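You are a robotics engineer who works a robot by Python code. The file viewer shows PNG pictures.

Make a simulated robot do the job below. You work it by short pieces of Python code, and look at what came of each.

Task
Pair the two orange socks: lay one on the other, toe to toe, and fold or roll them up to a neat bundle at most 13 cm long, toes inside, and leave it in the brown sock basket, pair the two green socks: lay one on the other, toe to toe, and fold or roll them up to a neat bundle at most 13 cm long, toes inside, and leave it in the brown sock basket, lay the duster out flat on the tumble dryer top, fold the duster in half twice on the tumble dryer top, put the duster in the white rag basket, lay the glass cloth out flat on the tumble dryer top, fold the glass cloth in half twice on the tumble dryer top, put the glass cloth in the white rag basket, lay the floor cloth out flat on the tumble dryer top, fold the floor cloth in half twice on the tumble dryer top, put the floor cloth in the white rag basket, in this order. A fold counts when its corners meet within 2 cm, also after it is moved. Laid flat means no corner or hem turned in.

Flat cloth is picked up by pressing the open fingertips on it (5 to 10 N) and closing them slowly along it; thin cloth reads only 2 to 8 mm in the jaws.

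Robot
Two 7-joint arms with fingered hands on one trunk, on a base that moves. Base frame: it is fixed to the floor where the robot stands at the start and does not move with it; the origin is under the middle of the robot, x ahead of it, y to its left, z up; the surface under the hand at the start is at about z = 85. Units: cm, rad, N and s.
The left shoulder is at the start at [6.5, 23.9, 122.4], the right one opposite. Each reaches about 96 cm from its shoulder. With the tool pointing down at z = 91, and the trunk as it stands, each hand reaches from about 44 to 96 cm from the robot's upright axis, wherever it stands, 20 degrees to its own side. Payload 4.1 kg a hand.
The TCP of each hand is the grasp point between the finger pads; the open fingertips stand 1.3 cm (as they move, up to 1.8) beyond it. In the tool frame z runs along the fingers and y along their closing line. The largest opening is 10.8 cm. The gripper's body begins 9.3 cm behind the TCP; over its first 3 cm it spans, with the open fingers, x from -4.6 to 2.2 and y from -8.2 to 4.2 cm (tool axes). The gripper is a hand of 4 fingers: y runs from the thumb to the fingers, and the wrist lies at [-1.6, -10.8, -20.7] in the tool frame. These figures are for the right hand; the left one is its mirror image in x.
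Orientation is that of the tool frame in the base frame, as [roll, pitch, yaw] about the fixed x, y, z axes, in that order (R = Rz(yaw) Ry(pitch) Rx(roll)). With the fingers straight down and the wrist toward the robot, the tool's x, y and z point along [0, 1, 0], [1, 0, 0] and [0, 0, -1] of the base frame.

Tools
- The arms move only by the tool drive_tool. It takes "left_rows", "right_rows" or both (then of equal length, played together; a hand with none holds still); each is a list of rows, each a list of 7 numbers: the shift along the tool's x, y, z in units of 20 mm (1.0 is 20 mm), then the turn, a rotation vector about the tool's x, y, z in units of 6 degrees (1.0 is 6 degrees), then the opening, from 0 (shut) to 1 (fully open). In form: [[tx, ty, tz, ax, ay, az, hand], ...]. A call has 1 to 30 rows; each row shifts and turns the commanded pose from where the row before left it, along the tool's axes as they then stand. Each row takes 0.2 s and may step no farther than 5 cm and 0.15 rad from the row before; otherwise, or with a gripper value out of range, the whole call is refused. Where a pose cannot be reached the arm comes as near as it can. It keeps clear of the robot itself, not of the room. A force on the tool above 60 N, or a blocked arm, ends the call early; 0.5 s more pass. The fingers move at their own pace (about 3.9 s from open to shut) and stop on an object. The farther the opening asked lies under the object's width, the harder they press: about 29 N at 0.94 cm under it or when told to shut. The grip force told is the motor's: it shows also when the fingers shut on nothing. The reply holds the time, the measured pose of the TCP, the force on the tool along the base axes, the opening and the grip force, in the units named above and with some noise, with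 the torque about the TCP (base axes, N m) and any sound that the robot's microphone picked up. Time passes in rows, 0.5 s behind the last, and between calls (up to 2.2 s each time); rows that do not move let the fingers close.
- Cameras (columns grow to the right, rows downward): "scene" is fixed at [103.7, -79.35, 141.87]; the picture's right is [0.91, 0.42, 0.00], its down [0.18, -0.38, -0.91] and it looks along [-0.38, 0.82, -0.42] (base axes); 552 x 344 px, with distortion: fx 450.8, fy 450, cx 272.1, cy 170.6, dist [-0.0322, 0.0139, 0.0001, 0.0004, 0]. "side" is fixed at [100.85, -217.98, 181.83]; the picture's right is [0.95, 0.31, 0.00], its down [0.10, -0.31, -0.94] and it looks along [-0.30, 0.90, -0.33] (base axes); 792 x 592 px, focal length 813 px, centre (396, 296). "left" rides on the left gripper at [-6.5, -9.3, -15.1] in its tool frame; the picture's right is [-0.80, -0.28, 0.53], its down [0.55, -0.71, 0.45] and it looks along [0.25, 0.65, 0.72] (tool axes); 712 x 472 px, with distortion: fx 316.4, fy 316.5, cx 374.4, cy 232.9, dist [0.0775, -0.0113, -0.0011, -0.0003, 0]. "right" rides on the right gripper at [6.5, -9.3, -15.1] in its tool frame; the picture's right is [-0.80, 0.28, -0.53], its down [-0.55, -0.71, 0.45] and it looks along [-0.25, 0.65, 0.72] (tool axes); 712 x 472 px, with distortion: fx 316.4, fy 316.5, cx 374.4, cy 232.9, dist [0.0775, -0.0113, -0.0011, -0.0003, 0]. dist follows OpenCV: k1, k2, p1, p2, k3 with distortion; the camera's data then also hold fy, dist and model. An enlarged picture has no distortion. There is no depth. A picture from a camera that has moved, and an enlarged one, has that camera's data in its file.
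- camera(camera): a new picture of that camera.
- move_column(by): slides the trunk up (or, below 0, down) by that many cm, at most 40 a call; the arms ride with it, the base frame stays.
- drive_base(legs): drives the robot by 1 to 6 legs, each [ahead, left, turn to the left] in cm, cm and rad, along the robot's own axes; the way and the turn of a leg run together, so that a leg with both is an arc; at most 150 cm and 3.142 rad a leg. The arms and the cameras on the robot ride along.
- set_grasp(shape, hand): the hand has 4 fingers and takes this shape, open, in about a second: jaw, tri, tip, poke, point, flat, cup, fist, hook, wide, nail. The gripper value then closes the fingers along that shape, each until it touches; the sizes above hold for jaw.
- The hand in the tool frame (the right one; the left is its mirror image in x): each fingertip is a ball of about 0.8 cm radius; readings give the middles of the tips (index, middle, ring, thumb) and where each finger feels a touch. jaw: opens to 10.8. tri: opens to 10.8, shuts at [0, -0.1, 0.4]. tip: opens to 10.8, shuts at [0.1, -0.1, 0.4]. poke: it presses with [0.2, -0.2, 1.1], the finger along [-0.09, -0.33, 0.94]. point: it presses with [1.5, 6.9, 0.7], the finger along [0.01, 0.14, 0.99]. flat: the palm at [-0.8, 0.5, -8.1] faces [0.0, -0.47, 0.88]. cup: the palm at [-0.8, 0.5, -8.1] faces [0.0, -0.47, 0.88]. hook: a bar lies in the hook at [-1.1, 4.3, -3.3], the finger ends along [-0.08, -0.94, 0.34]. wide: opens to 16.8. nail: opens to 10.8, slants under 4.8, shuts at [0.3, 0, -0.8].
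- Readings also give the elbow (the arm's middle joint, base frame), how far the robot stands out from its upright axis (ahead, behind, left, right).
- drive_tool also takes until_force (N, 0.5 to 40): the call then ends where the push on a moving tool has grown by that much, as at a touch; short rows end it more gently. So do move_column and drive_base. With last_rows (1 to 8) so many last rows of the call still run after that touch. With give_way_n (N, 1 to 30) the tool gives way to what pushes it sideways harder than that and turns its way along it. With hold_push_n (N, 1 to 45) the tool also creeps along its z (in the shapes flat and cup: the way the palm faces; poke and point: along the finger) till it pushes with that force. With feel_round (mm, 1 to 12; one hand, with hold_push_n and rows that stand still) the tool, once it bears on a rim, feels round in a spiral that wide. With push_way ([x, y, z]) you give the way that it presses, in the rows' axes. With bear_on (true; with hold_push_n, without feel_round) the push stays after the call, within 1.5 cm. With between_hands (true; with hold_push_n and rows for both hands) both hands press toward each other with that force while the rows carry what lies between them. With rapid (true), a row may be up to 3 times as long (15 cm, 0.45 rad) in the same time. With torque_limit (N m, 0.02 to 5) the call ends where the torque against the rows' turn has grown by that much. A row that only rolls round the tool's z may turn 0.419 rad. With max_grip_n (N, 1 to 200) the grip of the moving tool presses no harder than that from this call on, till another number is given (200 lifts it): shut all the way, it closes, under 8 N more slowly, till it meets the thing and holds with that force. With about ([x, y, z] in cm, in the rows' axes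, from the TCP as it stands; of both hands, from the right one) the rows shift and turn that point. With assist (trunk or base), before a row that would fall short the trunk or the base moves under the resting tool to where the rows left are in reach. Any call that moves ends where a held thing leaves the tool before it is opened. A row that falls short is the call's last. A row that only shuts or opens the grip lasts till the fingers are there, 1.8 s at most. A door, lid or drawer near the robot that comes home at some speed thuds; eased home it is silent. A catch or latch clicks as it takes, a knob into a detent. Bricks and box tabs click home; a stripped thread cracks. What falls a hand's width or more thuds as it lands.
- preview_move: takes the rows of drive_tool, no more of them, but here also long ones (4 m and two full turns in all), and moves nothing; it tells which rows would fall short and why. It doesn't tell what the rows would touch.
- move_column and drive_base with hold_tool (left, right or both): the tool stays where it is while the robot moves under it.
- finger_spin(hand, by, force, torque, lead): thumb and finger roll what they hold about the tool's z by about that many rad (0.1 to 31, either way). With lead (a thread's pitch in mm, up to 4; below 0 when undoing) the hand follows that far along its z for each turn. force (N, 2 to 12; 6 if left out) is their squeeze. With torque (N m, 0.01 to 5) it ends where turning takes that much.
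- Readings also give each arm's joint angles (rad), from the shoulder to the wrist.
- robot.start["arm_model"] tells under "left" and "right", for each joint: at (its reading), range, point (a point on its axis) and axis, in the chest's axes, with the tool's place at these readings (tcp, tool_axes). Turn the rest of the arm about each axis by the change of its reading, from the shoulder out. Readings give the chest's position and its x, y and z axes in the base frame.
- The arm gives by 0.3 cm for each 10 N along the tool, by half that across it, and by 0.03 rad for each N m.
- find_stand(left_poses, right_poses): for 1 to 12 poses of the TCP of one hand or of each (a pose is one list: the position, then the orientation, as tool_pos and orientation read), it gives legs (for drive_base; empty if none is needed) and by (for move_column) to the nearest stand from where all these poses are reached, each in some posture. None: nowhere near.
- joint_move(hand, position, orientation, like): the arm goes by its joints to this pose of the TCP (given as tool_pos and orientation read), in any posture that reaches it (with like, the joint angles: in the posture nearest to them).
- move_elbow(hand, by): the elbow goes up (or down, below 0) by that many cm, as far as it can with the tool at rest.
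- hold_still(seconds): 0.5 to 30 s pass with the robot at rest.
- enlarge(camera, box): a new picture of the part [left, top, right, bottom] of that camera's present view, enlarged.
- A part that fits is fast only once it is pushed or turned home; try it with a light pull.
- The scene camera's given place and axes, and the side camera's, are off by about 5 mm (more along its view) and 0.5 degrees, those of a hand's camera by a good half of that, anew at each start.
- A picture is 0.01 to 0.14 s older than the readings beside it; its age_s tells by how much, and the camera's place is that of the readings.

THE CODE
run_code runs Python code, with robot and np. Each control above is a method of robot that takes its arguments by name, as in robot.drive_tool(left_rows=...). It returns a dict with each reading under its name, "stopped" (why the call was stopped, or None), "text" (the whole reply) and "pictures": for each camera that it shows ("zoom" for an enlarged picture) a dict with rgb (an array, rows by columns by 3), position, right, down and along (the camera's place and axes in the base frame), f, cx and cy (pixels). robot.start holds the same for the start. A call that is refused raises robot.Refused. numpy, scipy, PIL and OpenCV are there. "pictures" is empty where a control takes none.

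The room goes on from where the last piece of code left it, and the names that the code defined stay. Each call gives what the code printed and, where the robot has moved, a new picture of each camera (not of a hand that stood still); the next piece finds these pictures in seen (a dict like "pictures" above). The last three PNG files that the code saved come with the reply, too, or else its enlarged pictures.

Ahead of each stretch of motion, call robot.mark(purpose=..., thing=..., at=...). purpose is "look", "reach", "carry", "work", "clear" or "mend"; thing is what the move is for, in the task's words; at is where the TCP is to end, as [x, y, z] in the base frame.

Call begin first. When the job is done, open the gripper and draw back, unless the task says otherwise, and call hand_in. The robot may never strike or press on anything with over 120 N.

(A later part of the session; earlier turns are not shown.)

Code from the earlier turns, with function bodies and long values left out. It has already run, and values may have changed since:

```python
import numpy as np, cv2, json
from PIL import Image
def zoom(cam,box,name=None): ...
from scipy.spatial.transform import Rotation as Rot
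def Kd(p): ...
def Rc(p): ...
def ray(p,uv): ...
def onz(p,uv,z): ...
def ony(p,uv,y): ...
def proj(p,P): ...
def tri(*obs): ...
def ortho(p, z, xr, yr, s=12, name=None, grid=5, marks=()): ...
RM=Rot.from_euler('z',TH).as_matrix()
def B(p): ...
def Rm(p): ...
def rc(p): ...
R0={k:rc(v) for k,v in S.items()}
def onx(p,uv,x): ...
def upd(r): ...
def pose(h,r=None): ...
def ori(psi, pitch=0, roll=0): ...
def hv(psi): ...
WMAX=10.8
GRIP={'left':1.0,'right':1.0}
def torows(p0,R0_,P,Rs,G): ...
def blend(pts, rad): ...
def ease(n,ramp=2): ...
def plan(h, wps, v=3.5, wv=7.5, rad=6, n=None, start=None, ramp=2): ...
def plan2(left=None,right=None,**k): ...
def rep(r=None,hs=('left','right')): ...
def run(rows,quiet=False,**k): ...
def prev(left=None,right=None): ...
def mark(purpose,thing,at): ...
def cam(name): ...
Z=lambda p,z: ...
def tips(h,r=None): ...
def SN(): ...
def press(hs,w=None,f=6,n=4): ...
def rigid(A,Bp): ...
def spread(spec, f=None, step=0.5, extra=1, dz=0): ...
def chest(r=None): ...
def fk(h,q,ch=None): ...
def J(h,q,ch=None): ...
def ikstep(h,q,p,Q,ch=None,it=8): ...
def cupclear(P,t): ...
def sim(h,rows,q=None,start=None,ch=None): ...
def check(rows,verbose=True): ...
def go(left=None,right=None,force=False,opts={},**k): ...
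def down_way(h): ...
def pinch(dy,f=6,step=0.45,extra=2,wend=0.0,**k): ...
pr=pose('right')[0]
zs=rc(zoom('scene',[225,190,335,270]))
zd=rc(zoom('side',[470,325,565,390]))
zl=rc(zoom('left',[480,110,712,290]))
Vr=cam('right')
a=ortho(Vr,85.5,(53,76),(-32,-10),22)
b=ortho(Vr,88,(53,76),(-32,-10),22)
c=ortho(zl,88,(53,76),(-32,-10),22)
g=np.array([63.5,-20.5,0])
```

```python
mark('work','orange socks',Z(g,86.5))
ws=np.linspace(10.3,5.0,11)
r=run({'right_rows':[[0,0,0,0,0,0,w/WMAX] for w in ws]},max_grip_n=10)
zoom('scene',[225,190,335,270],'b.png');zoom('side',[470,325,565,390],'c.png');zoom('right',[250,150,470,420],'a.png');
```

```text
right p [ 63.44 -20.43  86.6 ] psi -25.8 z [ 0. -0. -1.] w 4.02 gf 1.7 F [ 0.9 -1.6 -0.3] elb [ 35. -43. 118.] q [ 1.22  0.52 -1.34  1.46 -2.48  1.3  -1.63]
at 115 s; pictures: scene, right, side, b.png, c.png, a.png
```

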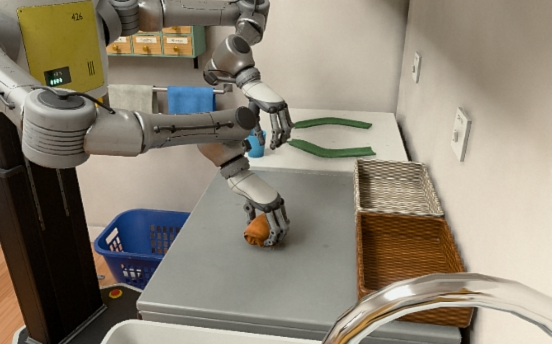

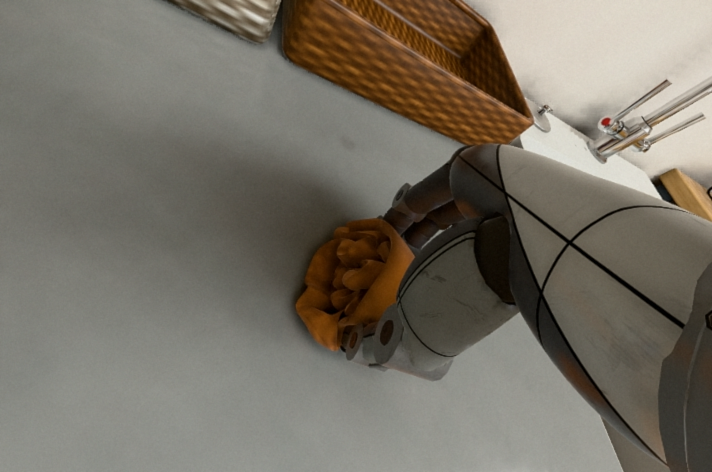

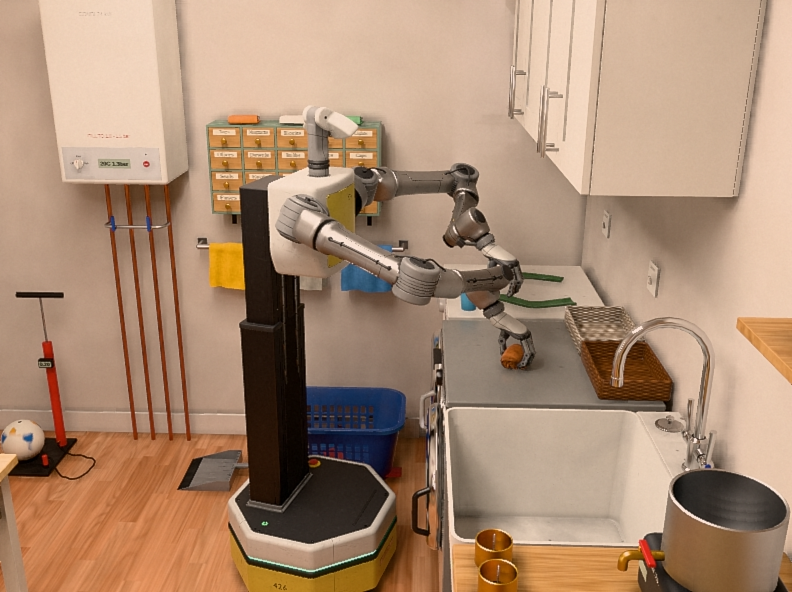

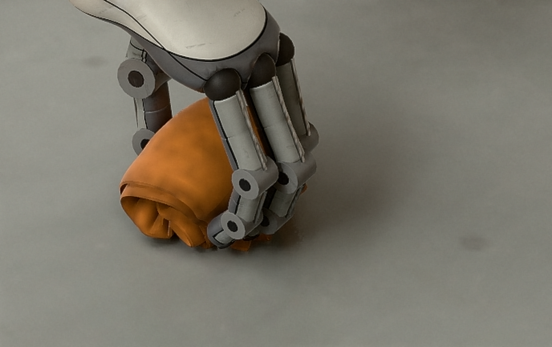

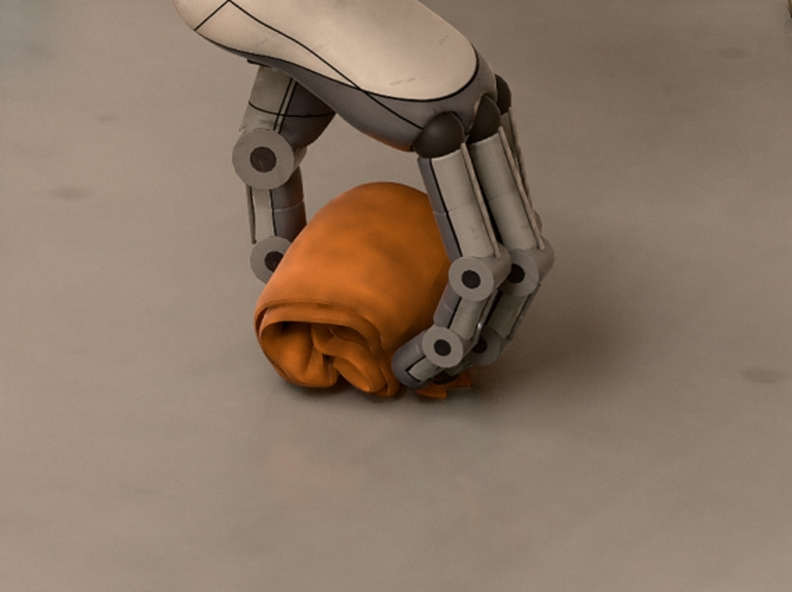

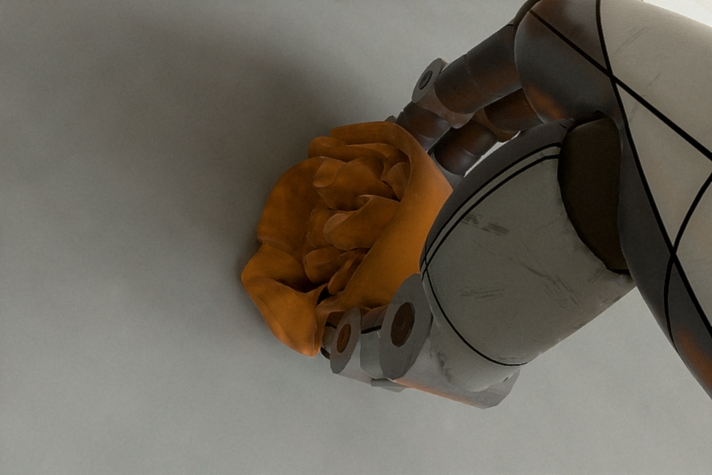

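```python
mark('carry','orange socks',[91.5,-34,87.5])
r=go(right=[(Z(g,92),None,4.4),([68,-23,97.5],ori(-20,0),4.4)],v=1.8,rad=3)
zoom('side',[470,300,580,380],'c.png');zoom('right',[250,150,470,420],'a.png');
print(onz(R0['side'],(413,505),30),ony(R0['side'],(413,505),-34),ony(R0['side'],(427,470),-14),ony(R0['side'],(420,410),28))
print(robot.find_stand(right_poses=[[*map(float,B([91.5,-34,87.3])),*map(float,Rot.from_matrix(RM@ori(-8,0)).as_euler('xyz'))]])['text'])
```

```text
chk right n 10 cup 43 cupboard 29 top 19 margin 0.39(j5) err 0.00 elb [ 35. -45. 124.] q [ 1.35  0.61 -1.25  1.41 -2.28  1.26 -1.9 ]
right p [ 68.07 -23.04  97.48] psi -20.5 z [-0.01  0.   -1.  ] w 4.37 gf 0.0 F [ 0.32 -1.44 -3.9 ] elb [ 35. -45. 125.] q [ 1.36  0.61 -1.27  1.4  -2.27  1.25 -1.9 ]
[33.61 -7.76 30.  ] [ 34.17 -34.    47.37] [ 38.04 -14.    46.99] [35.11 28.   46.38]
legs: [[7.5, 0.0, 0.0], [0.0, 0.0, 0.524]]
by: -20.0
at 118 s; pictures: scene, right, side, c.png, a.png
```

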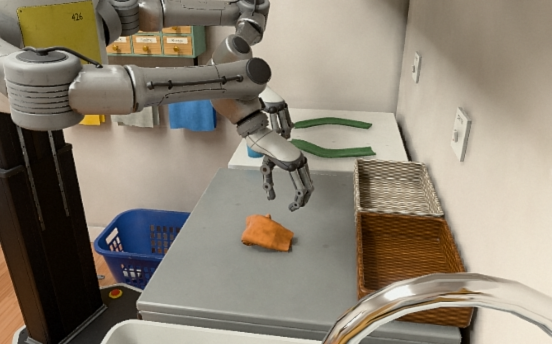

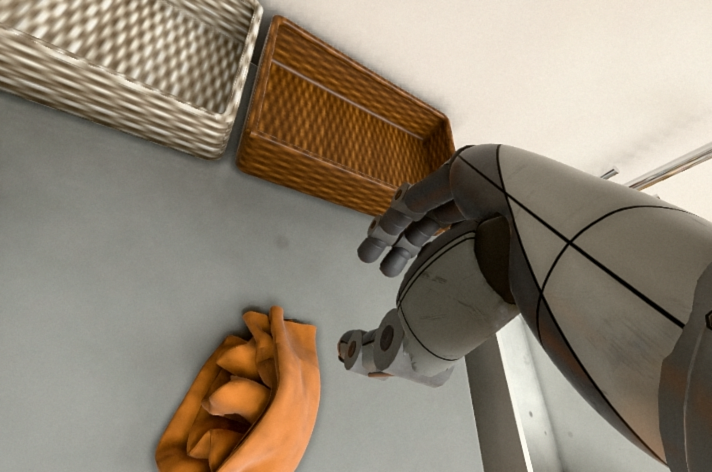

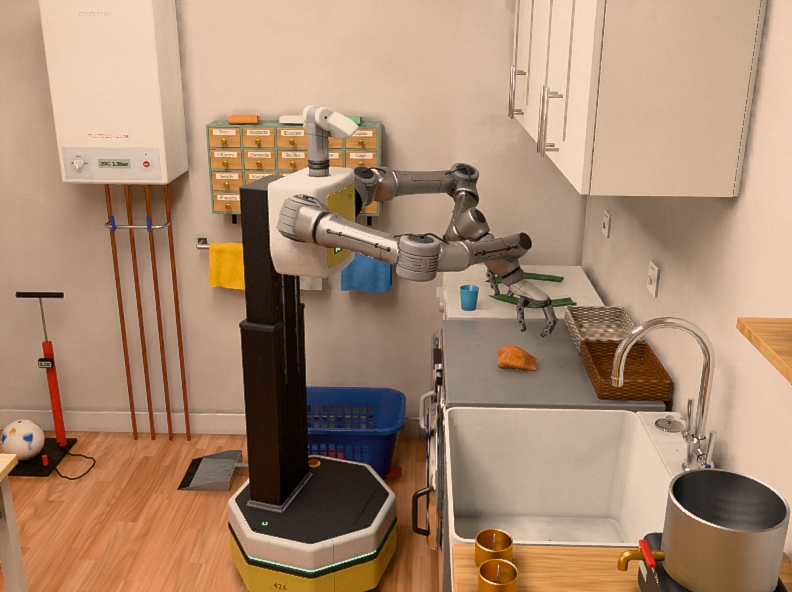

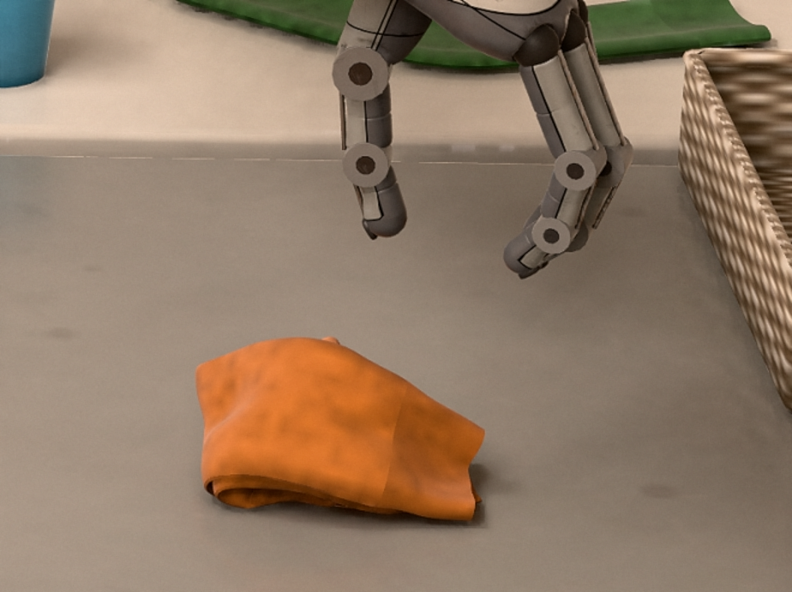

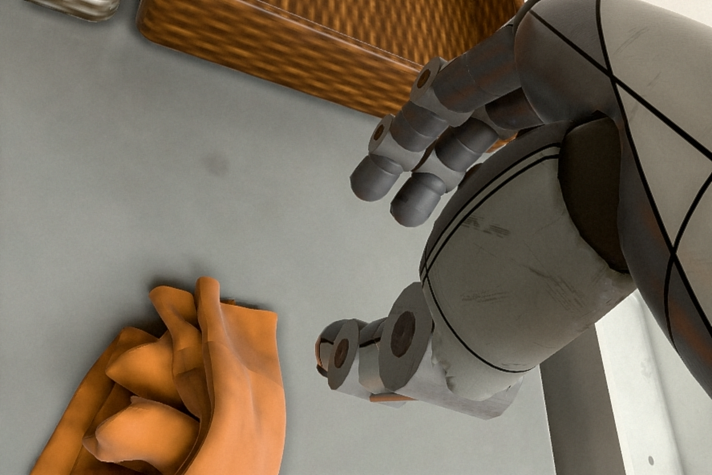

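```python
zs=rc(zoom('scene',[220,195,320,265],'b.png'));zl=rc(zoom('left',[480,110,712,290],'a.png'));Vr=cam('right')
a=ortho(Vr,85.5,(53,76),(-32,-10),22);b=ortho(zl,87,(53,76),(-32,-10),22);c=ortho(zs,87,(53,76),(-32,-10),22)
Image.fromarray(np.hstack([a,b,c])).save('c.png')
```

```text
at 118 s; pictures: b.png, a.png, c.png
```

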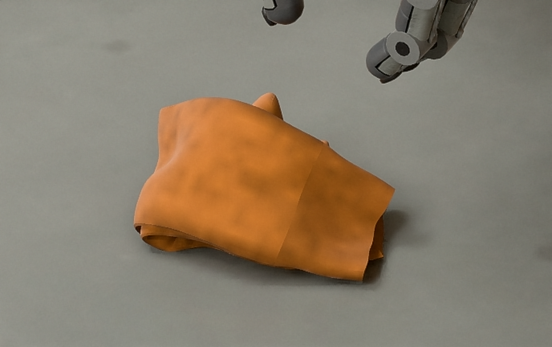

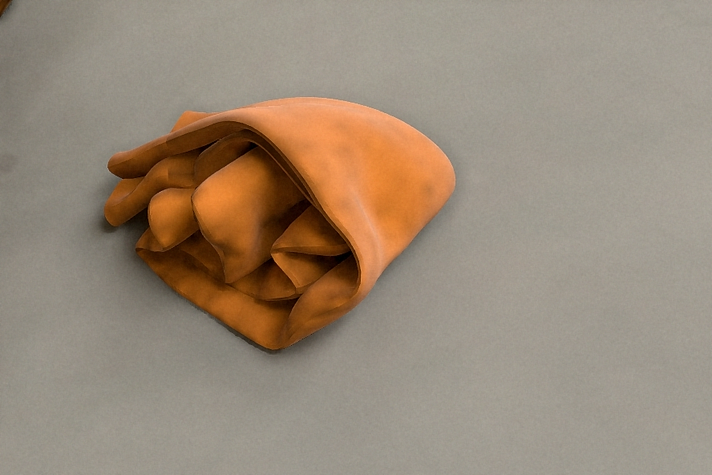

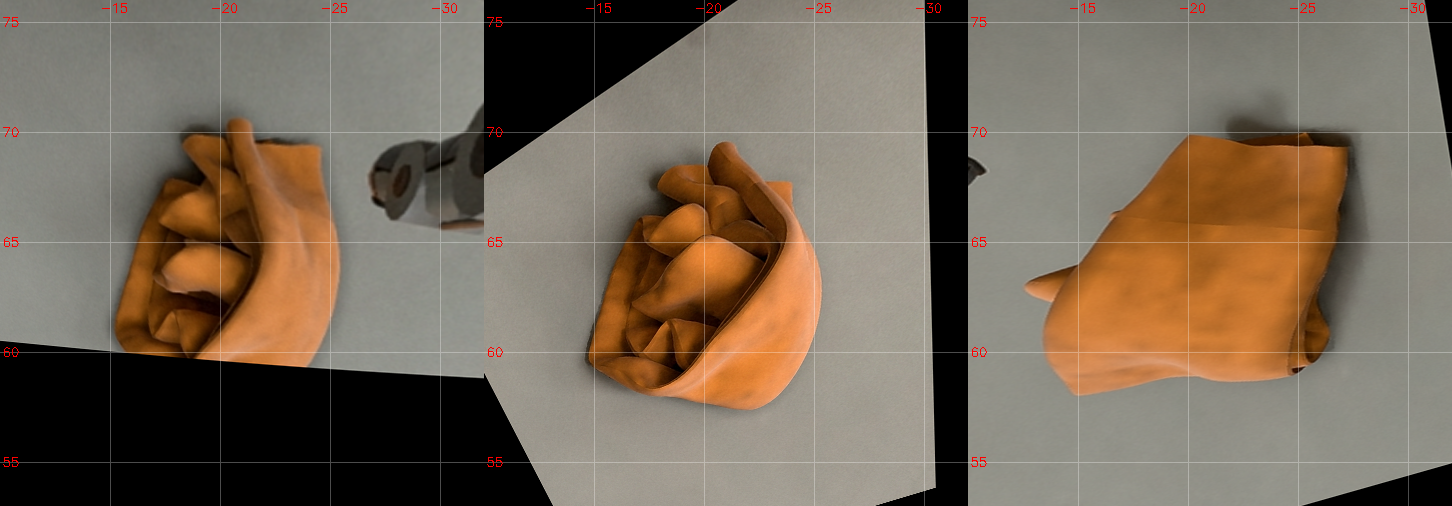

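```python
g=np.array([68.4,-22.0,0])
mark('mend','orange socks',Z(g,86.9))
r=go(right=[(Z(g,92)+[.5,0,0],ori(-3,-12),3.6),(Z(g,87.0),ori(-3,-12))],v=1.8,rad=2)
r=run({'right_rows':[[0,0,0,0,0,0,GRIP['right']]]*4},hold_push_n=5,push_way=down_way('right'))
zoom('side',[480,330,560,385],'a.png')
r=pinch({'right':-0.4},f=4,max_grip_n=12,push_way=down_way('right'))
pr=pose('right')[0]
r=go(right=[(Z(pr,89.3)+[0,1,0],ori(-1,-18))],v=1.0)
zoom('side',[480,330,560,385],'b.png');zoom('left',[480,110,712,290],'c.png');
```

```text
chk right n 8 cup 49 cupboard 29 top 20 margin 0.54(j7) err 0.00 elb [ 36. -42. 118.] q [ 1.24  0.49 -1.28  1.05 -2.04  1.02 -2.46]
right p [ 68.41 -21.94  86.97] psi -2.6 z [-0.21  0.01 -0.98] w 3.68 gf 0.0 F [ 0.35 -1.34  0.  ] elb [ 35. -42. 118.] q [ 1.22  0.48 -1.26  1.05 -2.05  1.02 -2.48]
right p [ 68.57 -21.98  86.74] psi -2.7 z [-0.2   0.01 -0.98] w 3.6 gf 0.1 F [ 2.37 -1.91  6.3 ] elb [ 35. -42. 118.] q [ 1.22  0.48 -1.26  1.04 -2.05  1.01 -2.48]
  > right_touch: [[0.91, 2.52, 1.29], -, -, -]
right p [ 67.11 -21.9   86.36] psi -2.6 z [-0.2   0.01 -0.98] w 1.06 gf 12.1 F [ 3.59 -0.9   5.2 ] elb [ 35. -43. 118.] q [ 1.21  0.51 -1.27  1.11 -2.07  1.02 -2.43]
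  > right_touch: [[0.45, 1.07, 1.18], -, -, -]
 chk right n 6 cup 49 cupboard 33 top 19 margin 0.44(j7) err 0.00 elb [ 36. -41. 119.] q [ 1.26  0.47 -1.25  1.02 -1.95  1.13 -2.56]
right p [ 67.01 -20.94  88.93] psi -1.2 z [-0.31  0.   -0.95] w 0.46 gf 11.9 F [ 1.45 -1.86 -3.3 ] elb [ 36. -41. 119.] q [ 1.26  0.47 -1.25  1.02 -1.95  1.13 -2.55]
at 126 s; pictures: scene, right, side, a.png, b.png, c.png
```

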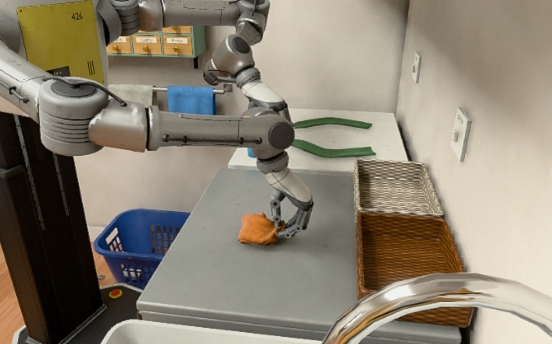

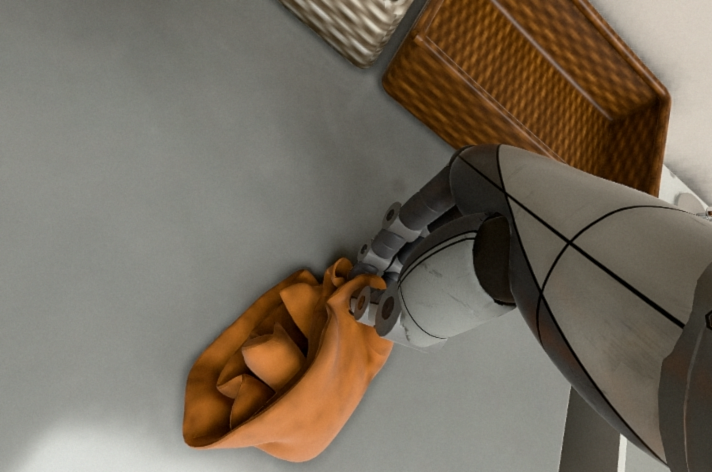

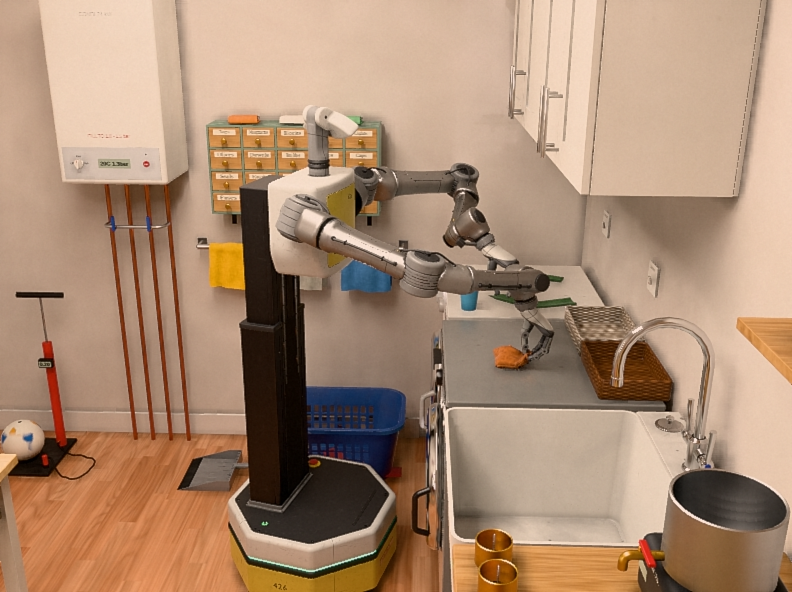

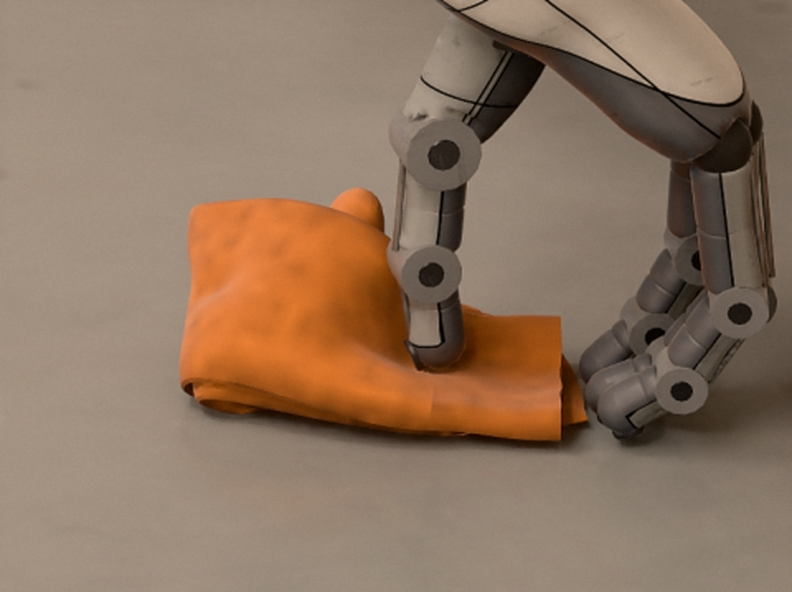

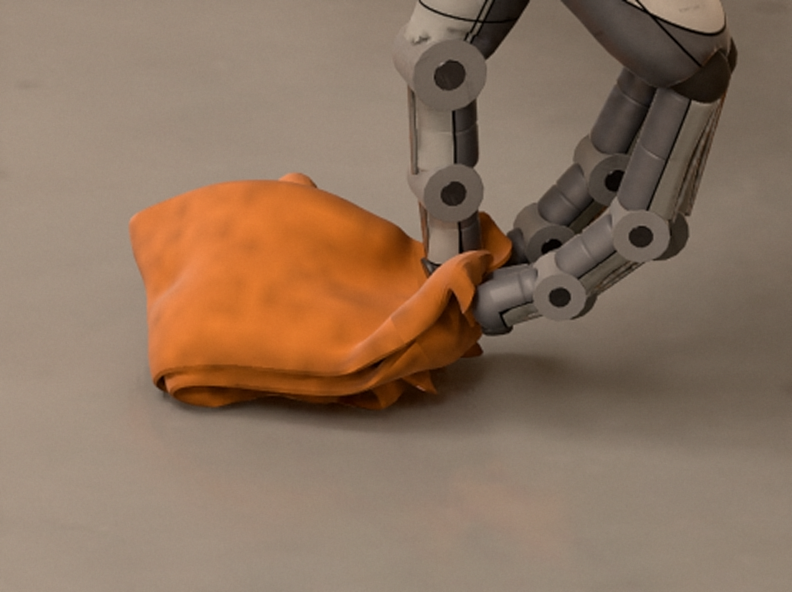

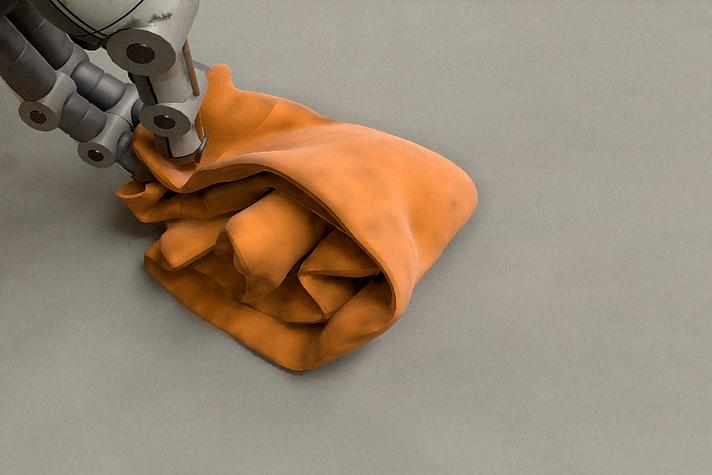

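```python
mark('mend','orange socks',[68.2,-18.6,89.3])
r=go(right=[([64.5,-19.3,93.6],ori(3,-20)),([67.3,-18.2,92.3],ori(4,-28)),([68.2,-18.4,89.5],ori(2,-30))],v=1.2,wv=5,rad=1.5)
zoom('side',[480,330,560,385],'b.png');zoom('left',[480,110,712,290],'c.png');Vr=cam('right')
a=ortho(Vr,85.5,(53,76),(-32,-10),22);b=ortho(Vr,88.5,(53,76),(-32,-10),22)
Image.fromarray(np.hstack([a,b])).save('a.png')
```

```text
chk right n 11 cup 48 cupboard 29 top 22 margin 0.15(j7) err 0.00 elb [ 39. -33. 120.] q [ 1.33  0.26 -1.22  0.61 -1.79  1.28 -2.85]
right p [ 68.16 -18.4   89.45] psi 2.2 z [-0.5  -0.01 -0.86] w 0.28 gf 12.2 F [ 1.09 -0.93 -0.3 ] elb [ 39. -33. 120.] q [ 1.33  0.26 -1.23  0.6  -1.78  1.28 -2.86]
at 129 s; pictures: scene, right, side, b.png, c.png, a.png
```

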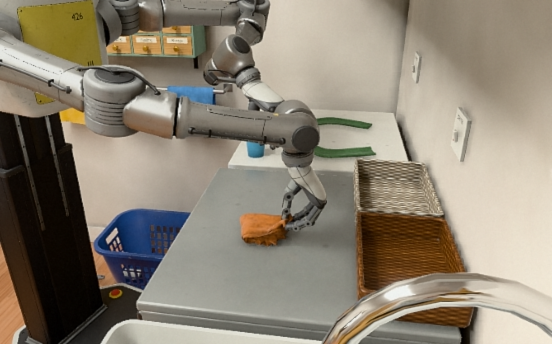

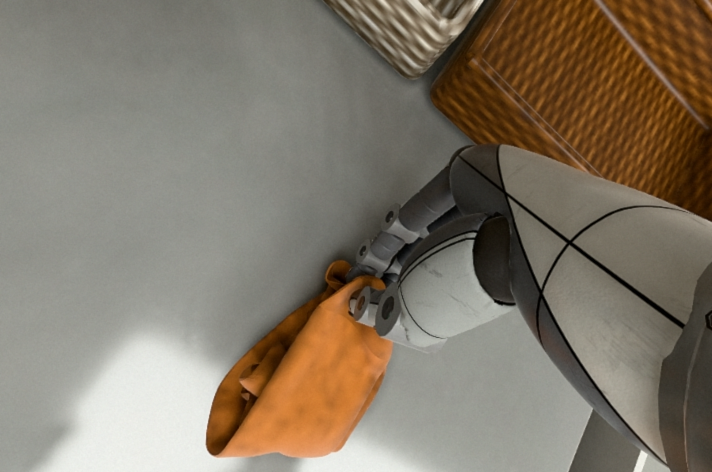

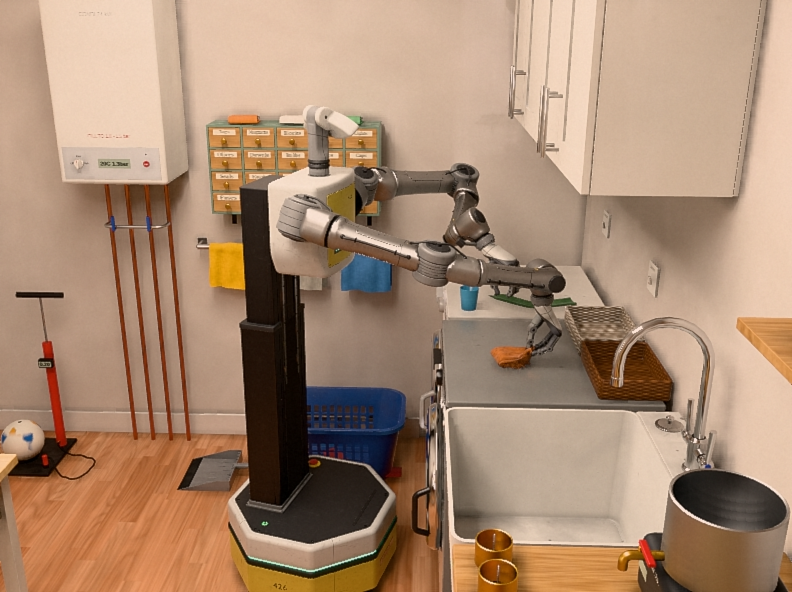

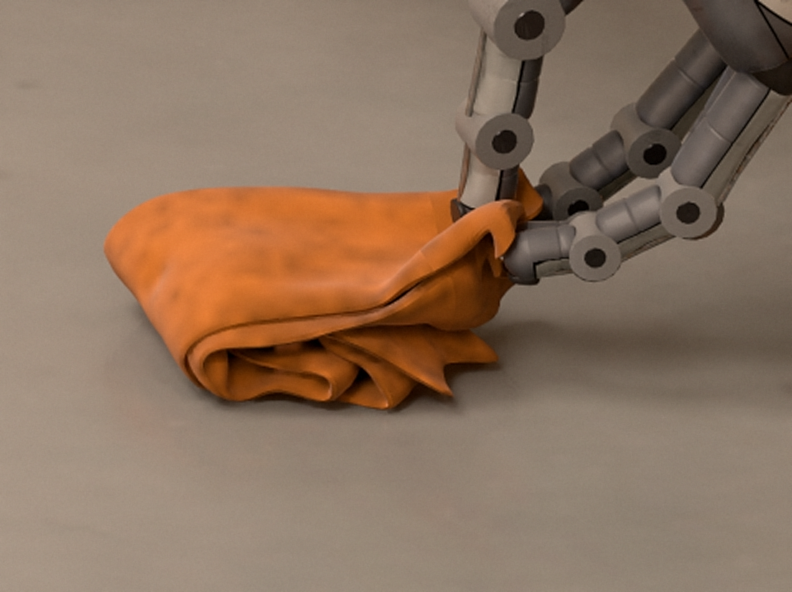

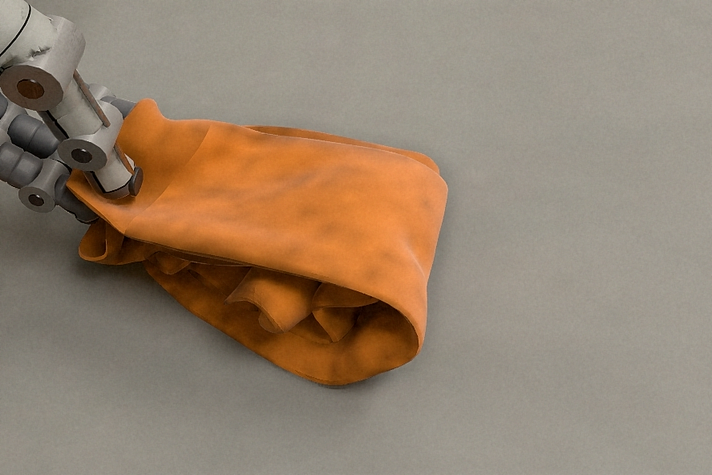

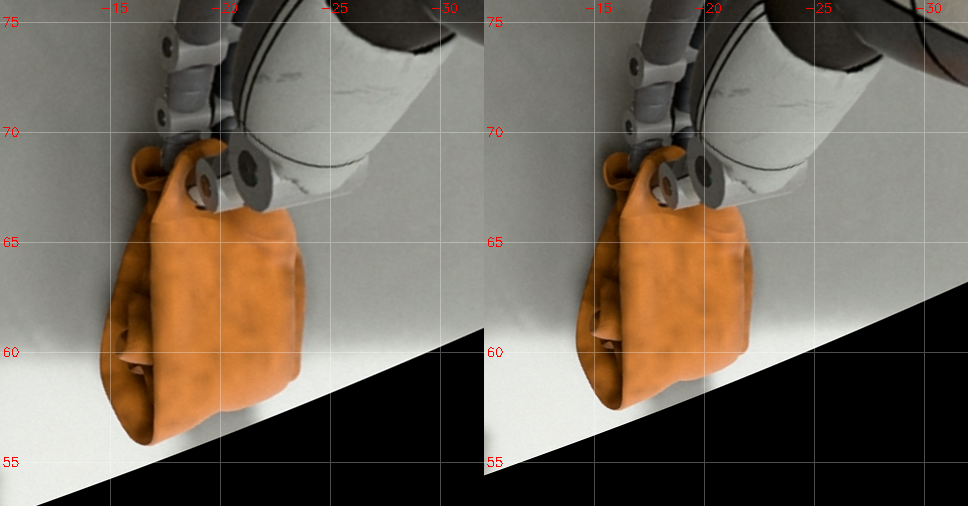

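```python
mark('mend','orange socks',[44,-23,117])
r=go(right=[([62,-19.5,99],ori(2,-18)),([55,-21,112],ori(0,-5)),([46,-23,118],ori(0,0))],v=3,wv=6,rad=6)
zoom('side',[420,210,560,390],'b.png');zoom('scene',[130,40,330,260],'c.png');
```

```text
chk right n 15 cup 48 cupboard 23 top 23 margin 0.19(j7) err 0.00 elb [ 24. -56. 137.] q [ 1.53  1.1  -1.04  2.17 -1.84  1.44 -1.97]
right p [ 45.85 -23.02 117.97] psi -0.0 z [ 0.  0. -1.] w 0.28 gf 12.5 F [ 0.78 -1.67 -3.4 ] elb [ 24. -56. 137.] q [ 1.52  1.09 -1.02  2.17 -1.85  1.45 -1.97]
at 134 s; pictures: scene, right, side, b.png, c.png
```

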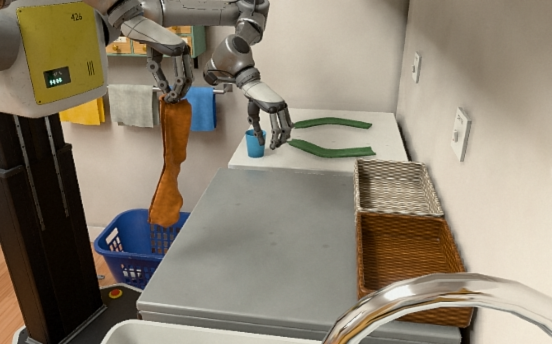

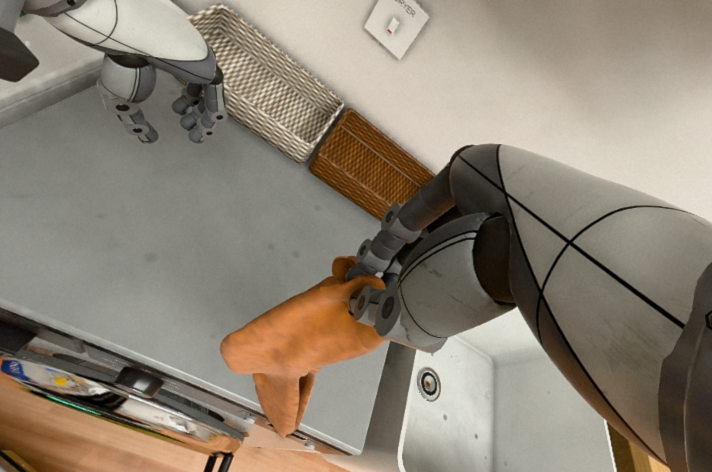

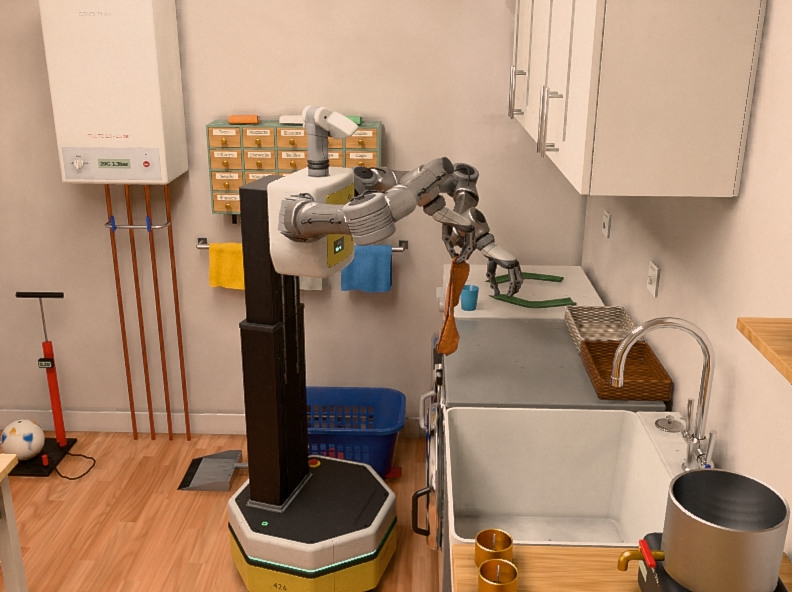

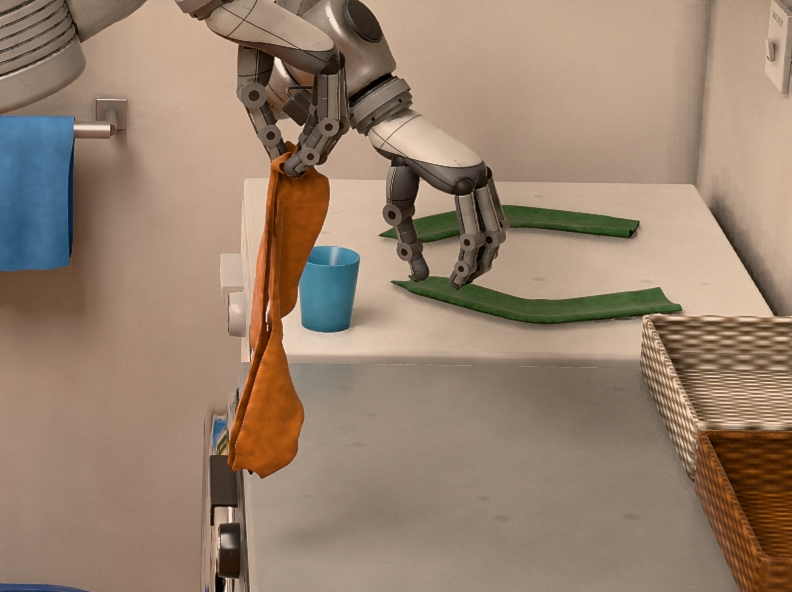

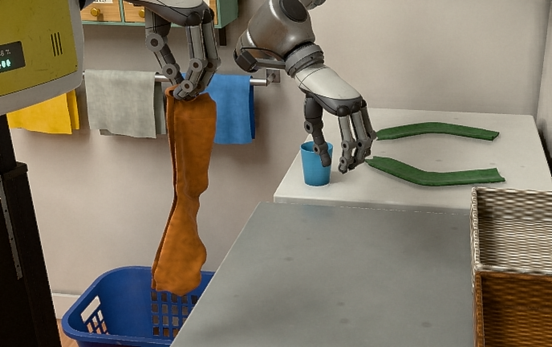

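```python
zd=rc(zoom('side',[425,315,485,365],'a.png'));zs=rc(zoom('scene',[125,180,215,240],'b.png'));zr=rc(zoom('right',[200,300,400,460],'c.png'))
V=SN()
print(tri((V['side'],(447,353)),(V['scene'],(168,226)),(V['right'],(288,436))))
print([onz(V['right'],q,85.0) for q in [(50,331),(200,398),(340,460)]])
print('knob',tri((V['right'],(135,380)),(V['side'],(437,377))))
```

```text
(array([ 43.  , -29.36,  92.58]), [0.76, 1.69, 1.77])
[array([42.58, -3.73, 85.  ]), array([ 42.14, -20.36,  85.  ]), array([ 42.23, -40.56,  85.  ])]
knob (array([ 41.35, -12.93,  78.56]), [0.7, 0.7])
at 137 s; pictures: a.png, b.png, c.png
```

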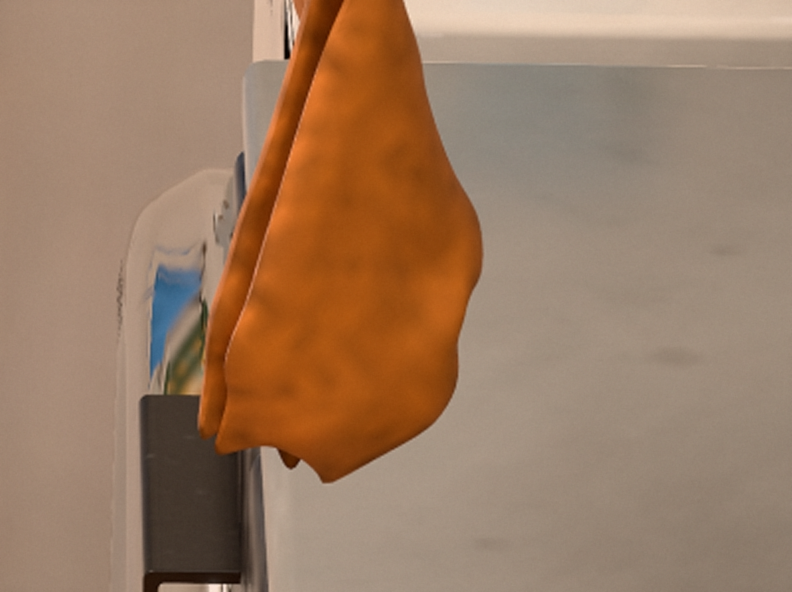

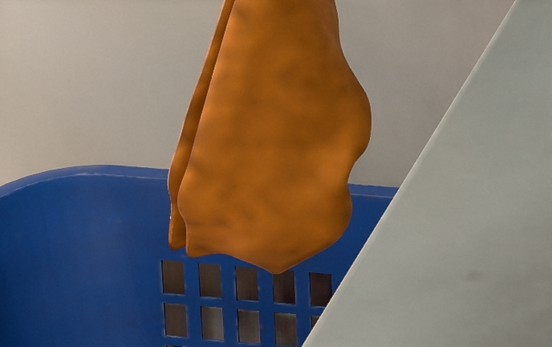

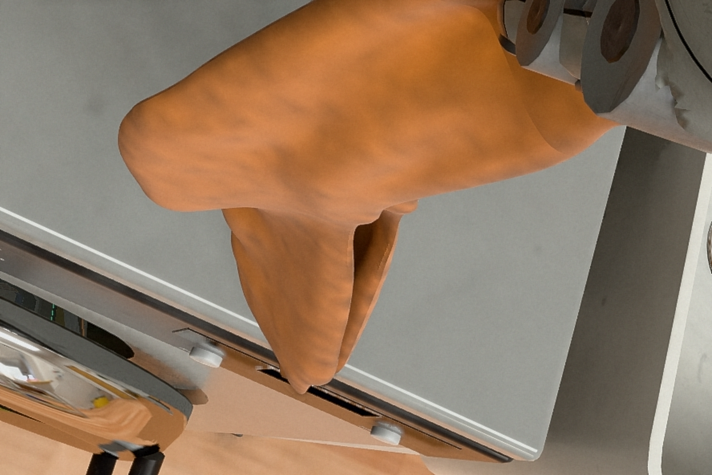

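```python
mark('mend','orange socks',[63.5,-21,88])
r=go(right=[([41.5,-22,112],ori(0,0)),([42,-22,106.5],),([50,-22,103],ori(2,-5)),([57.5,-21.5,96.5],ori(4,-15)),([63.3,-21,88.3],ori(6,-25))],v=2.4,wv=6,rad=4)
zoom('side',[410,320,550,410],'b.png');zs=rc(zoom('scene',[140,190,330,300],'c.png'));Vr=cam('right')
a=ortho(Vr,85.6,(34,72),(-38,-10),16);b=ortho(zs,85.6,(34,72),(-38,-10),16)
Image.fromarray(np.hstack([a,b])).save('a.png')
```

```text
chk right n 19 cup 48 cupboard 30 top 21 margin 0.16(j4) err 0.00 elb [ 36. -42. 119.] q [ 1.26  0.48 -1.3   1.04 -1.83  1.19 -2.69]
right p [ 63.31 -21.06  88.26] psi 5.8 z [-0.42 -0.05 -0.9 ] w 0.28 gf 12.2 F [ 3.06 -1.68  0.  ] elb [ 36. -42. 119.] q [ 1.26  0.48 -1.29  1.04 -1.83  1.19 -2.69]
at 142 s; pictures: scene, right, side, b.png, c.png, a.png
```

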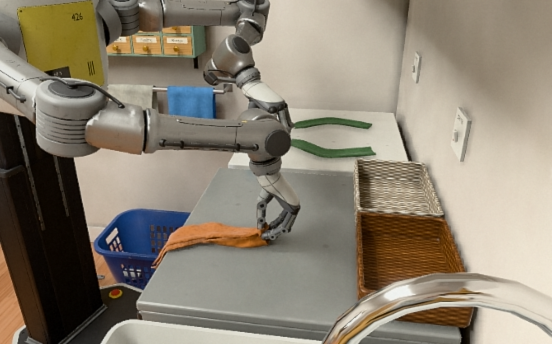

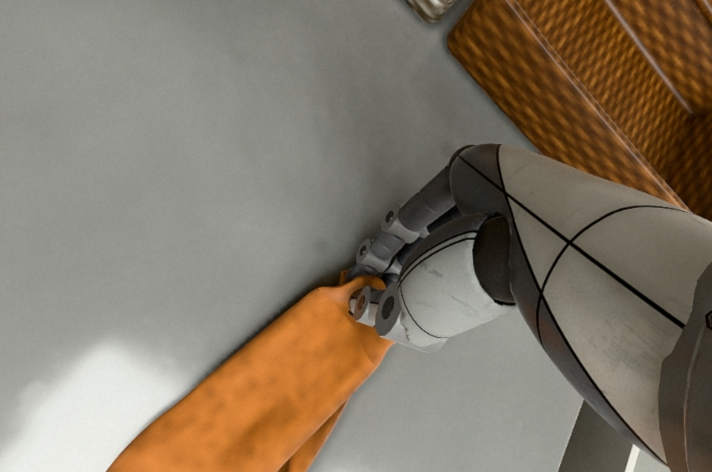

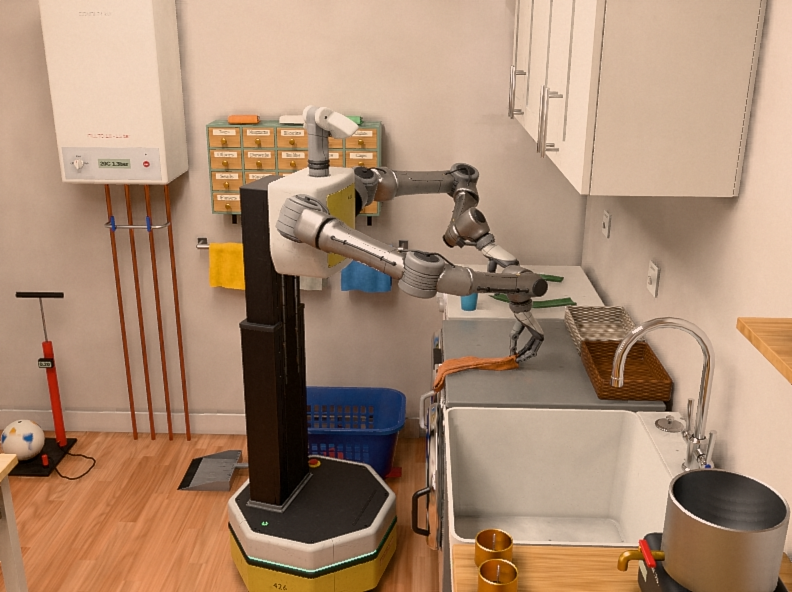

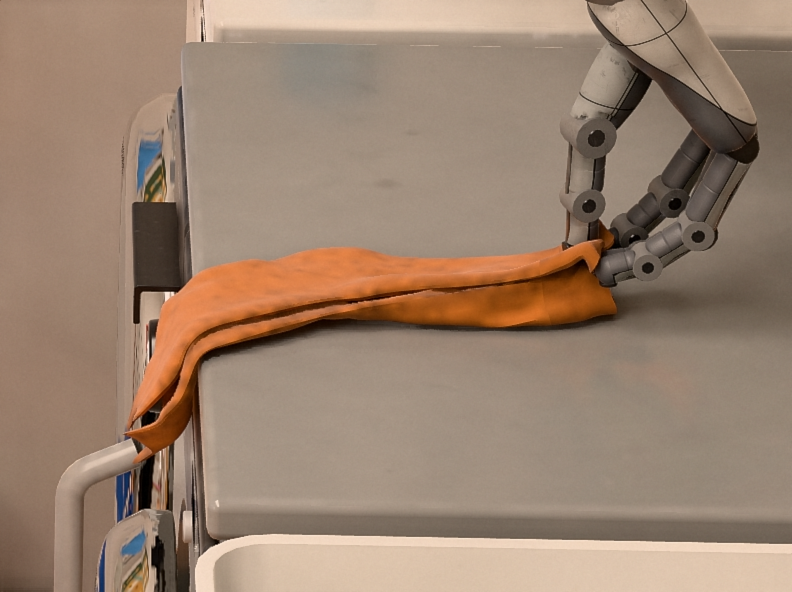

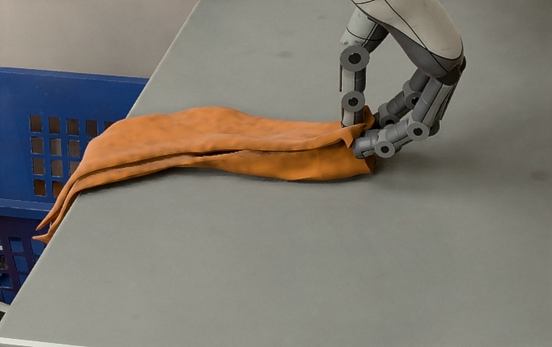

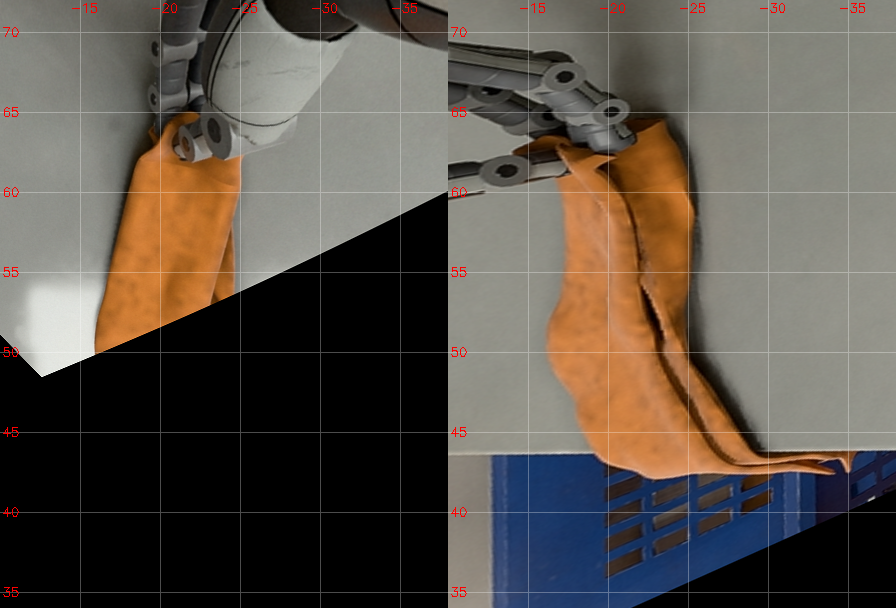

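```python
mark('mend','orange socks',[66.6,-22.5,87.2])
r=go(right=[([66.6,-22.5,87.2],ori(-4,-25))],v=1.0,wv=4)
mark('clear','orange socks',[66,-24,95])
r=spread({'right':(2.2,-0.45)},step=0.5,extra=0)
pr=pose('right')[0]
r=go(right=[(pr+[3.0,-0.3,0.8],ori(-4,-15)),([67,-24,94],ori(0,-5),4.5),([50,-30,99],ori(15,15))],v=2.8,wv=6,rad=3)
zoom('side',[410,320,550,410],'b.png');zs=rc(zoom('scene',[140,190,330,300],'c.png'));Vr=cam('right');Vl=cam('left')
a=ortho(Vr,85.6,(34,72),(-38,-10),16);b=ortho(zs,85.6,(34,72),(-38,-10),16);c=ortho(Vl,85.6,(34,72),(-38,-10),16)
Image.fromarray(np.hstack([a,b,c])).save('a.png')
```

```text
chk right n 6 cup 49 cupboard 34 top 20 margin 0.31(j7) err 0.00 elb [ 37. -40. 119.] q [ 1.26  0.42 -1.28  0.86 -1.84  1.18 -2.64]
right p [ 66.64 -22.5   87.24] psi -3.9 z [-0.42  0.03 -0.91] w 0.28 gf 12.4 F [ 0.75 -1.04 -2.  ] elb [ 37. -40. 119.] q [ 1.26  0.42 -1.28  0.86 -1.83  1.17 -2.64]
right p [ 66.06 -22.39  87.53] psi -3.9 z [-0.42  0.03 -0.91] w 2.07 gf 0.1 F [ 3.4  -0.84 -3.8 ] elb [ 36. -40. 119.] q [ 1.26  0.44 -1.28  0.9  -1.84  1.18 -2.62]
 chk right n 13 cup 50 cupboard 31 top 21 margin 0.35(j4) err 0.00 elb [ 16. -61. 127.] q [ 1.09  1.24 -1.23  2.16 -2.46  0.74 -2.13]
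right p [ 49.92 -30.09  98.94] psi 15.0 z [ 0.25  0.07 -0.97] w 4.19 gf 0.0 F [ 1.29 -0.57 -2.  ] elb [ 15. -61. 126.] q [ 1.06  1.24 -1.2   2.15 -2.45  0.75 -2.16]
at 149 s; pictures: scene, right, side, b.png, c.png, a.png
```

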